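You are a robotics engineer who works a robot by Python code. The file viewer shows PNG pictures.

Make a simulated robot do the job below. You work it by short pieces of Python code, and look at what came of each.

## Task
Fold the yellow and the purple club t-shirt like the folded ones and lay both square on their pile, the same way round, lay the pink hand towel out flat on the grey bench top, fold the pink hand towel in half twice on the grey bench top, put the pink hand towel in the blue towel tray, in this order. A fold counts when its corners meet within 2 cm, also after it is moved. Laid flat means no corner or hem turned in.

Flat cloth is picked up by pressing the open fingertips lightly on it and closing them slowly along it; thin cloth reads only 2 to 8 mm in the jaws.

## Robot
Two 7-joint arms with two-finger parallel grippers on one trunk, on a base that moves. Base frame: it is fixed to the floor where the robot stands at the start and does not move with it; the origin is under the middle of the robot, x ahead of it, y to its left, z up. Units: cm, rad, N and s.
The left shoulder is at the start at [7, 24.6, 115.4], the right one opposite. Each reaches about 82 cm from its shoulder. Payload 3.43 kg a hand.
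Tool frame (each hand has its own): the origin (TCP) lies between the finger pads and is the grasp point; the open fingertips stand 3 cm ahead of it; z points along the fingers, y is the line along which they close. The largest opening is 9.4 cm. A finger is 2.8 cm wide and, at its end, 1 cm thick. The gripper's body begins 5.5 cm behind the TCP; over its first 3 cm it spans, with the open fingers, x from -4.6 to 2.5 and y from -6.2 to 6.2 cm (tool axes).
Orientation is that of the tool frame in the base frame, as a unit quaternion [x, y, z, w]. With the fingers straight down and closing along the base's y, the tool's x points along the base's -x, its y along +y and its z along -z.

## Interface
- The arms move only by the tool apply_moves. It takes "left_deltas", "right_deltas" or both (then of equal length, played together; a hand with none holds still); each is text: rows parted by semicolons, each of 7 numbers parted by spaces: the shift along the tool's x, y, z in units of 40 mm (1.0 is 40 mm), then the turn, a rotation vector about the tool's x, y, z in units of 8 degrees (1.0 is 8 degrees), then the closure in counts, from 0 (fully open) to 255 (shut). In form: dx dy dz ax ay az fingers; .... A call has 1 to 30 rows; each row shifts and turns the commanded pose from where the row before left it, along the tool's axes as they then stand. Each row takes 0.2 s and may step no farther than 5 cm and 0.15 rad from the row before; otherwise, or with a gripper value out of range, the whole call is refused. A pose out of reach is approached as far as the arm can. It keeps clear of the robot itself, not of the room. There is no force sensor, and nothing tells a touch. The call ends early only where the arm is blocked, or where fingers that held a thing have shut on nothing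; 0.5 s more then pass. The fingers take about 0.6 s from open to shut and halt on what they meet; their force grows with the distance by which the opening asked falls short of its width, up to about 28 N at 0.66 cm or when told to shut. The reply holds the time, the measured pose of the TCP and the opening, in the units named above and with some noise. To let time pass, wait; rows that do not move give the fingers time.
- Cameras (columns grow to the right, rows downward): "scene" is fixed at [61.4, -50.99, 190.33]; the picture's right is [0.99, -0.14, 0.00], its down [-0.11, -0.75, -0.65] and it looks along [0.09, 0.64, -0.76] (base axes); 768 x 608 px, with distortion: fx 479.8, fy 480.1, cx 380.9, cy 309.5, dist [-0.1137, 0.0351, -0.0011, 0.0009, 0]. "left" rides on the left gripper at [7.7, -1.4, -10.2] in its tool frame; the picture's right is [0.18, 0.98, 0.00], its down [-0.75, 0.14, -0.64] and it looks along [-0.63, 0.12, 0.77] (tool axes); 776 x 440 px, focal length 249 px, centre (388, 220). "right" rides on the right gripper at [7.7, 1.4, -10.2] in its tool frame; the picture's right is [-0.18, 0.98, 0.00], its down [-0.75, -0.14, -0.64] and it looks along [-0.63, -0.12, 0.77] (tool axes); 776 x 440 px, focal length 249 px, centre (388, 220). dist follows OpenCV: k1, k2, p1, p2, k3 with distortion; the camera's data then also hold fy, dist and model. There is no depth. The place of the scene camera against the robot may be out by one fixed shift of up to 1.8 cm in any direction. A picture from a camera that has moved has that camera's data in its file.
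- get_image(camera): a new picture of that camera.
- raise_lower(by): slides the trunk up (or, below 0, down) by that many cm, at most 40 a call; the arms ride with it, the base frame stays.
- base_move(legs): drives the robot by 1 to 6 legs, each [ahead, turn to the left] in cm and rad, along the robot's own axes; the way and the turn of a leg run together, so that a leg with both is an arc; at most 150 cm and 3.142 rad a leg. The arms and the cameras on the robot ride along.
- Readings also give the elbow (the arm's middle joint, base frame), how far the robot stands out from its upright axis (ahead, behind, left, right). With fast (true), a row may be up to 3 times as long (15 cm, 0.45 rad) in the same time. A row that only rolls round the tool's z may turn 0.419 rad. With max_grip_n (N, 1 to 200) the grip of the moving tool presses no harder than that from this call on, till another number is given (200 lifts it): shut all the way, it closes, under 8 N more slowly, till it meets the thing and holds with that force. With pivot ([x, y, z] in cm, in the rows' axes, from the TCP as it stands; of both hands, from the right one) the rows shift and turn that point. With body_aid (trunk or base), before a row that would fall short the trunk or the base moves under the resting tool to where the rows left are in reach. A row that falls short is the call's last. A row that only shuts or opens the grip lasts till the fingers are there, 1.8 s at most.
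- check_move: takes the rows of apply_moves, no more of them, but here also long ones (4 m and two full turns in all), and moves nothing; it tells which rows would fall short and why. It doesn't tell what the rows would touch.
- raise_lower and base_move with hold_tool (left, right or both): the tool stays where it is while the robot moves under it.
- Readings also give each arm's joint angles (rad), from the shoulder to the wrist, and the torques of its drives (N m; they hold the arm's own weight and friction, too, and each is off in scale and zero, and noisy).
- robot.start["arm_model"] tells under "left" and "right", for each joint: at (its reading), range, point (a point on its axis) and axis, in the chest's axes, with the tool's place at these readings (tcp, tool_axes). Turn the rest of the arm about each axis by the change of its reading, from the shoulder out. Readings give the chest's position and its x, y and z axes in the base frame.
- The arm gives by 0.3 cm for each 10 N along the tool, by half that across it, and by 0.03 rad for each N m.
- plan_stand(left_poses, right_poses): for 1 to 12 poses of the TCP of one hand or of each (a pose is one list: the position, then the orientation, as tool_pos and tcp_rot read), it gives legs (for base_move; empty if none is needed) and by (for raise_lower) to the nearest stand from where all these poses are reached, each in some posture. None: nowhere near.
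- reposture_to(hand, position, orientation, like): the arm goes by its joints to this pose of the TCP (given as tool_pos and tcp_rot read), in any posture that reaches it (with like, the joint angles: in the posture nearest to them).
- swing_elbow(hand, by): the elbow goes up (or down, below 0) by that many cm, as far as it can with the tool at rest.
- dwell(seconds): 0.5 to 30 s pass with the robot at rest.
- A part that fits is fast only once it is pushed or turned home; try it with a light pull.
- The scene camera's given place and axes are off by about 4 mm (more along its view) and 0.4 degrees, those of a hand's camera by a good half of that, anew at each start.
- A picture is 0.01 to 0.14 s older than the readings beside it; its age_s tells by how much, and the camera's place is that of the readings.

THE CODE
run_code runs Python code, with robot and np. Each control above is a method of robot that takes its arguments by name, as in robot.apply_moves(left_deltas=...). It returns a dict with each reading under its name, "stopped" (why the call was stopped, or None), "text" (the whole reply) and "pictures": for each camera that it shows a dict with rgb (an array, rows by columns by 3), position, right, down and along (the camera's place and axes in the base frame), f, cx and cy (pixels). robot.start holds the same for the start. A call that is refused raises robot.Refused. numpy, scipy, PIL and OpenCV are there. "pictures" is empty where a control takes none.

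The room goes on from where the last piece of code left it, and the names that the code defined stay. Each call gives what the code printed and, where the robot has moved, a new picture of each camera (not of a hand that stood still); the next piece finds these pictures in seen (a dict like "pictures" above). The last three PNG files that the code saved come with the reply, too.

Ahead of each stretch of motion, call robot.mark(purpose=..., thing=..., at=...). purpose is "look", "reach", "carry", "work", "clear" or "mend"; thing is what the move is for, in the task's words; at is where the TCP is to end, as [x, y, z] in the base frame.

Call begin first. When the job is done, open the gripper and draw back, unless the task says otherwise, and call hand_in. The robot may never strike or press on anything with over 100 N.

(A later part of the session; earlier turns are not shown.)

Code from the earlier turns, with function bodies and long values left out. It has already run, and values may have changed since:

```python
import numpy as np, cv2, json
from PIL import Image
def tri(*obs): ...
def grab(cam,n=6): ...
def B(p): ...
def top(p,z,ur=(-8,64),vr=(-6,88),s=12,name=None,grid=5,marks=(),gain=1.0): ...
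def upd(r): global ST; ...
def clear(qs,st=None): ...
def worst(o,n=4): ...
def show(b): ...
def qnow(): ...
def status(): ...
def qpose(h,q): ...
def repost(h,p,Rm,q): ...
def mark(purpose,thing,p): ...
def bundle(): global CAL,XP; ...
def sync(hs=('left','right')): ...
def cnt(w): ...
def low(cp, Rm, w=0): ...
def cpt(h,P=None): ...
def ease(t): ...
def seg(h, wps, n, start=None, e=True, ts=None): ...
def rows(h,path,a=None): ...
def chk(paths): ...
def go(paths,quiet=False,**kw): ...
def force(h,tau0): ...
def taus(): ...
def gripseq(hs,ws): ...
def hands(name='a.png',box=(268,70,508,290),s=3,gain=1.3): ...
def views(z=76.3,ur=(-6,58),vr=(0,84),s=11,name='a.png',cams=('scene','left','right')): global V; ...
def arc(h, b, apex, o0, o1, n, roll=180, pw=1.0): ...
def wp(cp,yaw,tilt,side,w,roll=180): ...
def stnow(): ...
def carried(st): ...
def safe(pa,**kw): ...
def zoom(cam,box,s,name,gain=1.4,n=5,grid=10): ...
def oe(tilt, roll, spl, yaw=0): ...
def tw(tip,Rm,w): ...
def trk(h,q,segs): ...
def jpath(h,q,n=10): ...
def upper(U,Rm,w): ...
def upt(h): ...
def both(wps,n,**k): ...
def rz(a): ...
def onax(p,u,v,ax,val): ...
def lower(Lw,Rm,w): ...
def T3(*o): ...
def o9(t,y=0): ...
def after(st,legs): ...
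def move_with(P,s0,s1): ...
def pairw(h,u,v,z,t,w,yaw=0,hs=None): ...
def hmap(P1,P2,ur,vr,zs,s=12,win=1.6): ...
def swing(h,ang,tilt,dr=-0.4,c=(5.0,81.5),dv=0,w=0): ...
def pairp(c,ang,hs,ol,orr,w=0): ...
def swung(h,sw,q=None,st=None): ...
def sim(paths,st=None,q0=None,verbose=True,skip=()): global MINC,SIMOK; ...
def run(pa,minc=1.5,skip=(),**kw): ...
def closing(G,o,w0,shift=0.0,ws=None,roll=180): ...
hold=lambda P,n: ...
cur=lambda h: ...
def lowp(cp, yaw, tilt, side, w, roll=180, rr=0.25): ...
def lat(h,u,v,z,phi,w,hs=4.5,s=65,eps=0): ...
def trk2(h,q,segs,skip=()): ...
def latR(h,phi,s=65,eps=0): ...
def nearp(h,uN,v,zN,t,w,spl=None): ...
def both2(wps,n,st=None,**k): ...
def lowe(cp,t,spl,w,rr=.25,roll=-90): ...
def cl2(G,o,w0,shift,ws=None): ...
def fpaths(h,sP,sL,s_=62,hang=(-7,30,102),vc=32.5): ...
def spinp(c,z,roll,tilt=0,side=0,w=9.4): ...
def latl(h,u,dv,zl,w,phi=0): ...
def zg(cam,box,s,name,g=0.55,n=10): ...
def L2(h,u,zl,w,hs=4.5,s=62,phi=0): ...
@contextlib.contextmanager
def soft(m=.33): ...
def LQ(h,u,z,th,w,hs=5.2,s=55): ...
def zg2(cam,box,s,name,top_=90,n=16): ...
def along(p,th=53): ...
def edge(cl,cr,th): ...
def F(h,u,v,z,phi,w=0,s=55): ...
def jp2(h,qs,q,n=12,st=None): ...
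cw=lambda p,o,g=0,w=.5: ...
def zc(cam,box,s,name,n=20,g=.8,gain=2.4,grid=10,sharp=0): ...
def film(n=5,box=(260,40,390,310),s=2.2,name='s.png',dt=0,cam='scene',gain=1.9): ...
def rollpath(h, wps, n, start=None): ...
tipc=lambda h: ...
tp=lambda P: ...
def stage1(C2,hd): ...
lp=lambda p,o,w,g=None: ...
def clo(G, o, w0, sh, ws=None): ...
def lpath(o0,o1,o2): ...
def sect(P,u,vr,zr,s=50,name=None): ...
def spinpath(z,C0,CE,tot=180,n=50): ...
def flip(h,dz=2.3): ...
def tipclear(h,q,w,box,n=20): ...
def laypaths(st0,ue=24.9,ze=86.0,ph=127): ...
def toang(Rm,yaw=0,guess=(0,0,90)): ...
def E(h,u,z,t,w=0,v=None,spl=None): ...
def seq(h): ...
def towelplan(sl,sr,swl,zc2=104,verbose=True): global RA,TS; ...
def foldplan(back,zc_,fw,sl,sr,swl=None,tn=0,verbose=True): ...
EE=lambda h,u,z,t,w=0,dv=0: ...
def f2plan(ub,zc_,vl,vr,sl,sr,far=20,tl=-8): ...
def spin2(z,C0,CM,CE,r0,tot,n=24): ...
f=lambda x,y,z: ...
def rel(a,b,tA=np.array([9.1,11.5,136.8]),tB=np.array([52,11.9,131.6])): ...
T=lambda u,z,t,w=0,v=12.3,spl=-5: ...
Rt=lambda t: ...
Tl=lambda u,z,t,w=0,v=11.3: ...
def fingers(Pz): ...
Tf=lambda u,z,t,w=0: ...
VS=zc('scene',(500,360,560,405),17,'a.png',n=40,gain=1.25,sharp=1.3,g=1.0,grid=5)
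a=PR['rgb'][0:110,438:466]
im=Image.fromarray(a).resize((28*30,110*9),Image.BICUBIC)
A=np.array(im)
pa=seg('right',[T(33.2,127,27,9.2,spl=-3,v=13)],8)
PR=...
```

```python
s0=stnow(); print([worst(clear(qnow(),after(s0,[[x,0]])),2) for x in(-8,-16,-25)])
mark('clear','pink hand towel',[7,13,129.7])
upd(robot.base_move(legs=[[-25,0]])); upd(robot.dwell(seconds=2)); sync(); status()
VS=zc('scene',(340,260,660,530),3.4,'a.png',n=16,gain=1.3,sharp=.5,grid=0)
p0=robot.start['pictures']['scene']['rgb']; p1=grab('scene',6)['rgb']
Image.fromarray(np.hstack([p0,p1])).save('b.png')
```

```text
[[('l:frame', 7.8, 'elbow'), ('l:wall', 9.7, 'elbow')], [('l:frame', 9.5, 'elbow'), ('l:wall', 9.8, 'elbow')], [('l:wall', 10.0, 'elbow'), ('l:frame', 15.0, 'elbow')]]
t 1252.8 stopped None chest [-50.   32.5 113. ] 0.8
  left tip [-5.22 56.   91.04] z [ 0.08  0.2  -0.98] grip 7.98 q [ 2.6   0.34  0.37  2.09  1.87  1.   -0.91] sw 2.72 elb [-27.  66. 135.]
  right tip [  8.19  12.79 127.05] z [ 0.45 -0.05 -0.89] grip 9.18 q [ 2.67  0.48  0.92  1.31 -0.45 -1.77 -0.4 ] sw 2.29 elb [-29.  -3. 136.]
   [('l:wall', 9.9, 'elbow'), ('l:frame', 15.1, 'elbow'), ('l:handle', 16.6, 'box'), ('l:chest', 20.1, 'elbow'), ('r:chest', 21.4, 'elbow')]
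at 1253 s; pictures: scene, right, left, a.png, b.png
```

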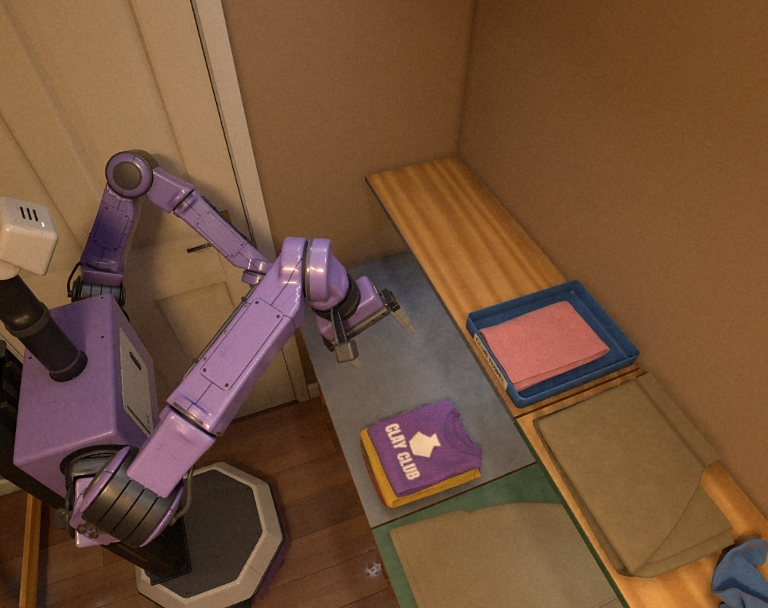

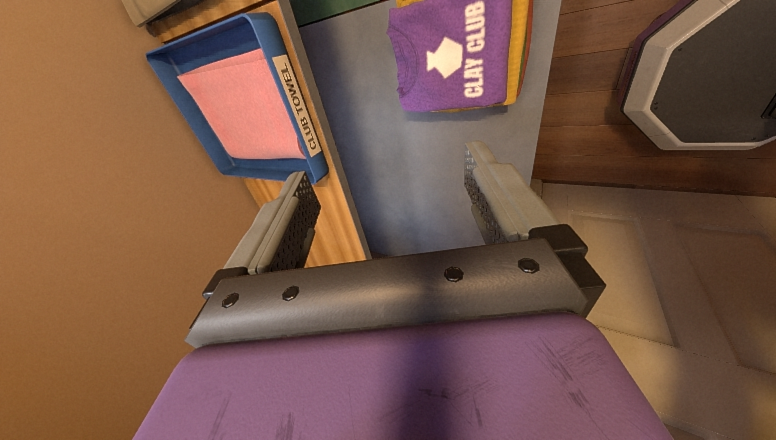

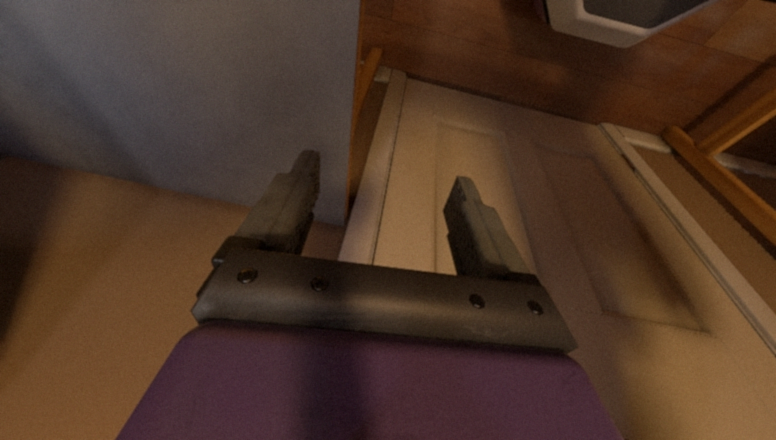

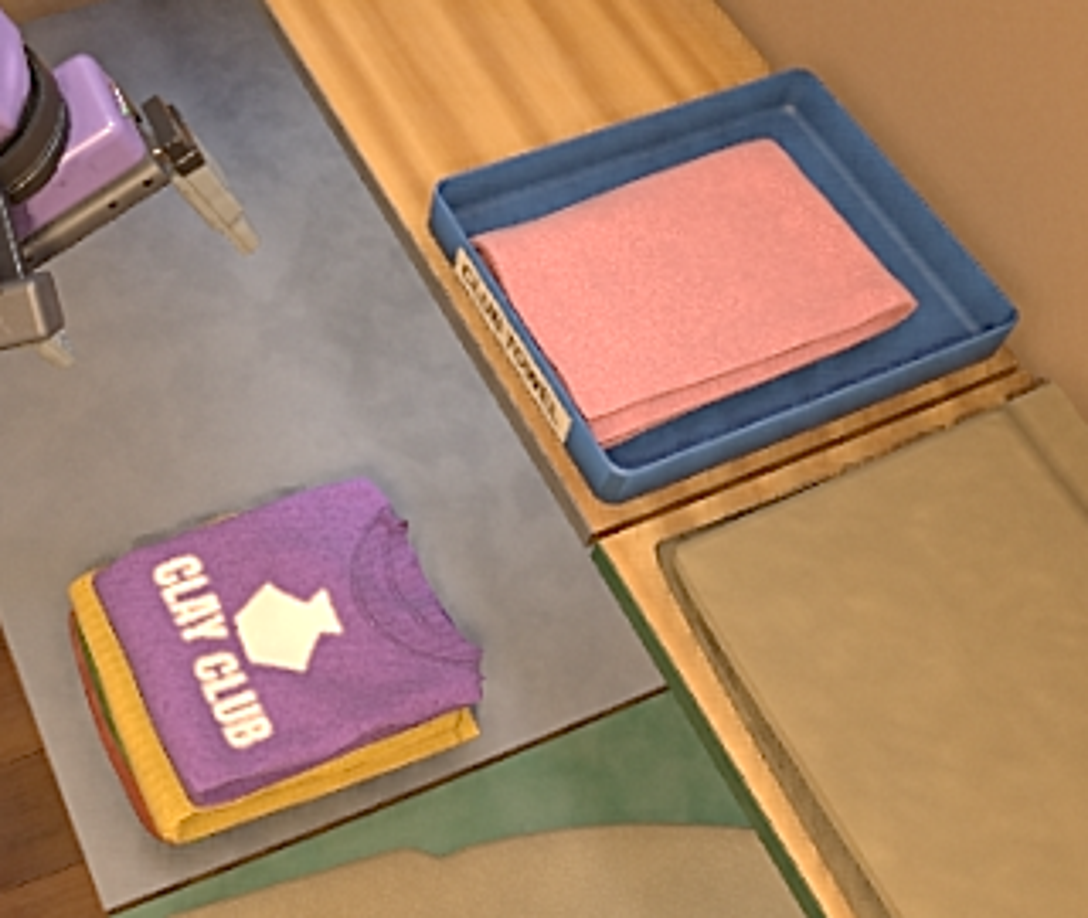

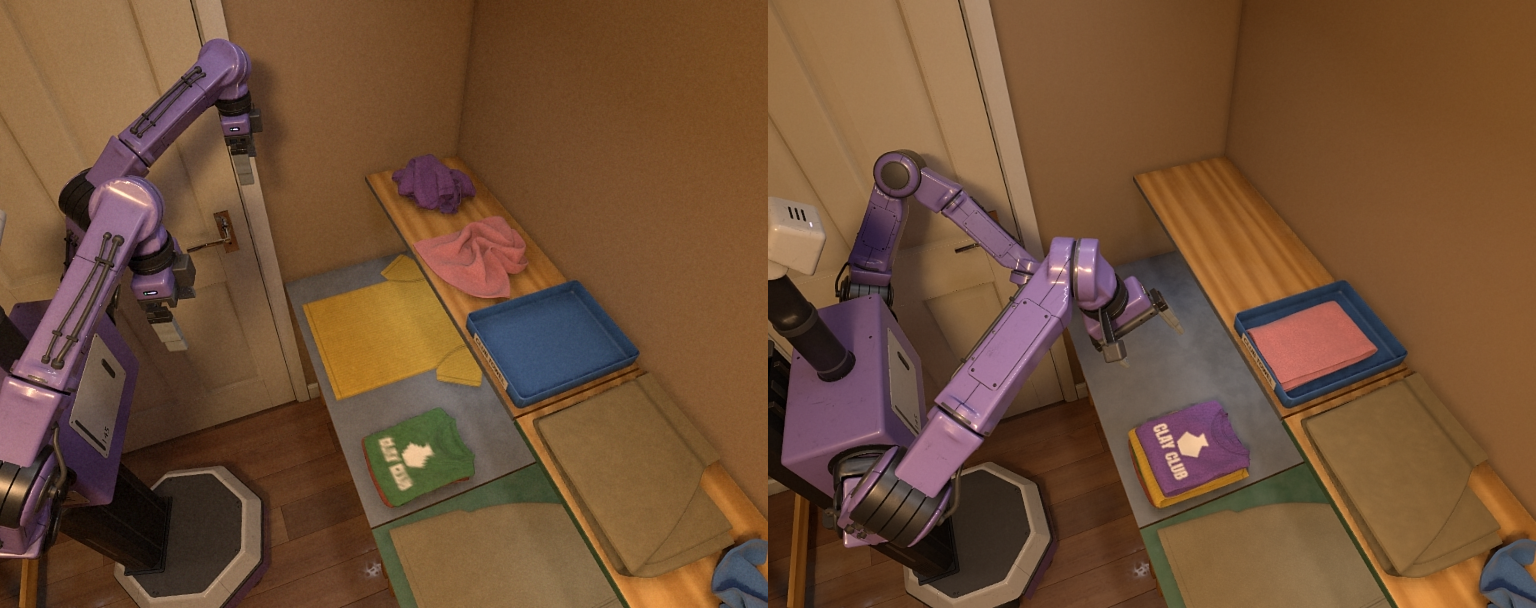

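Request:
hand_in()

```text
Handed in.
```

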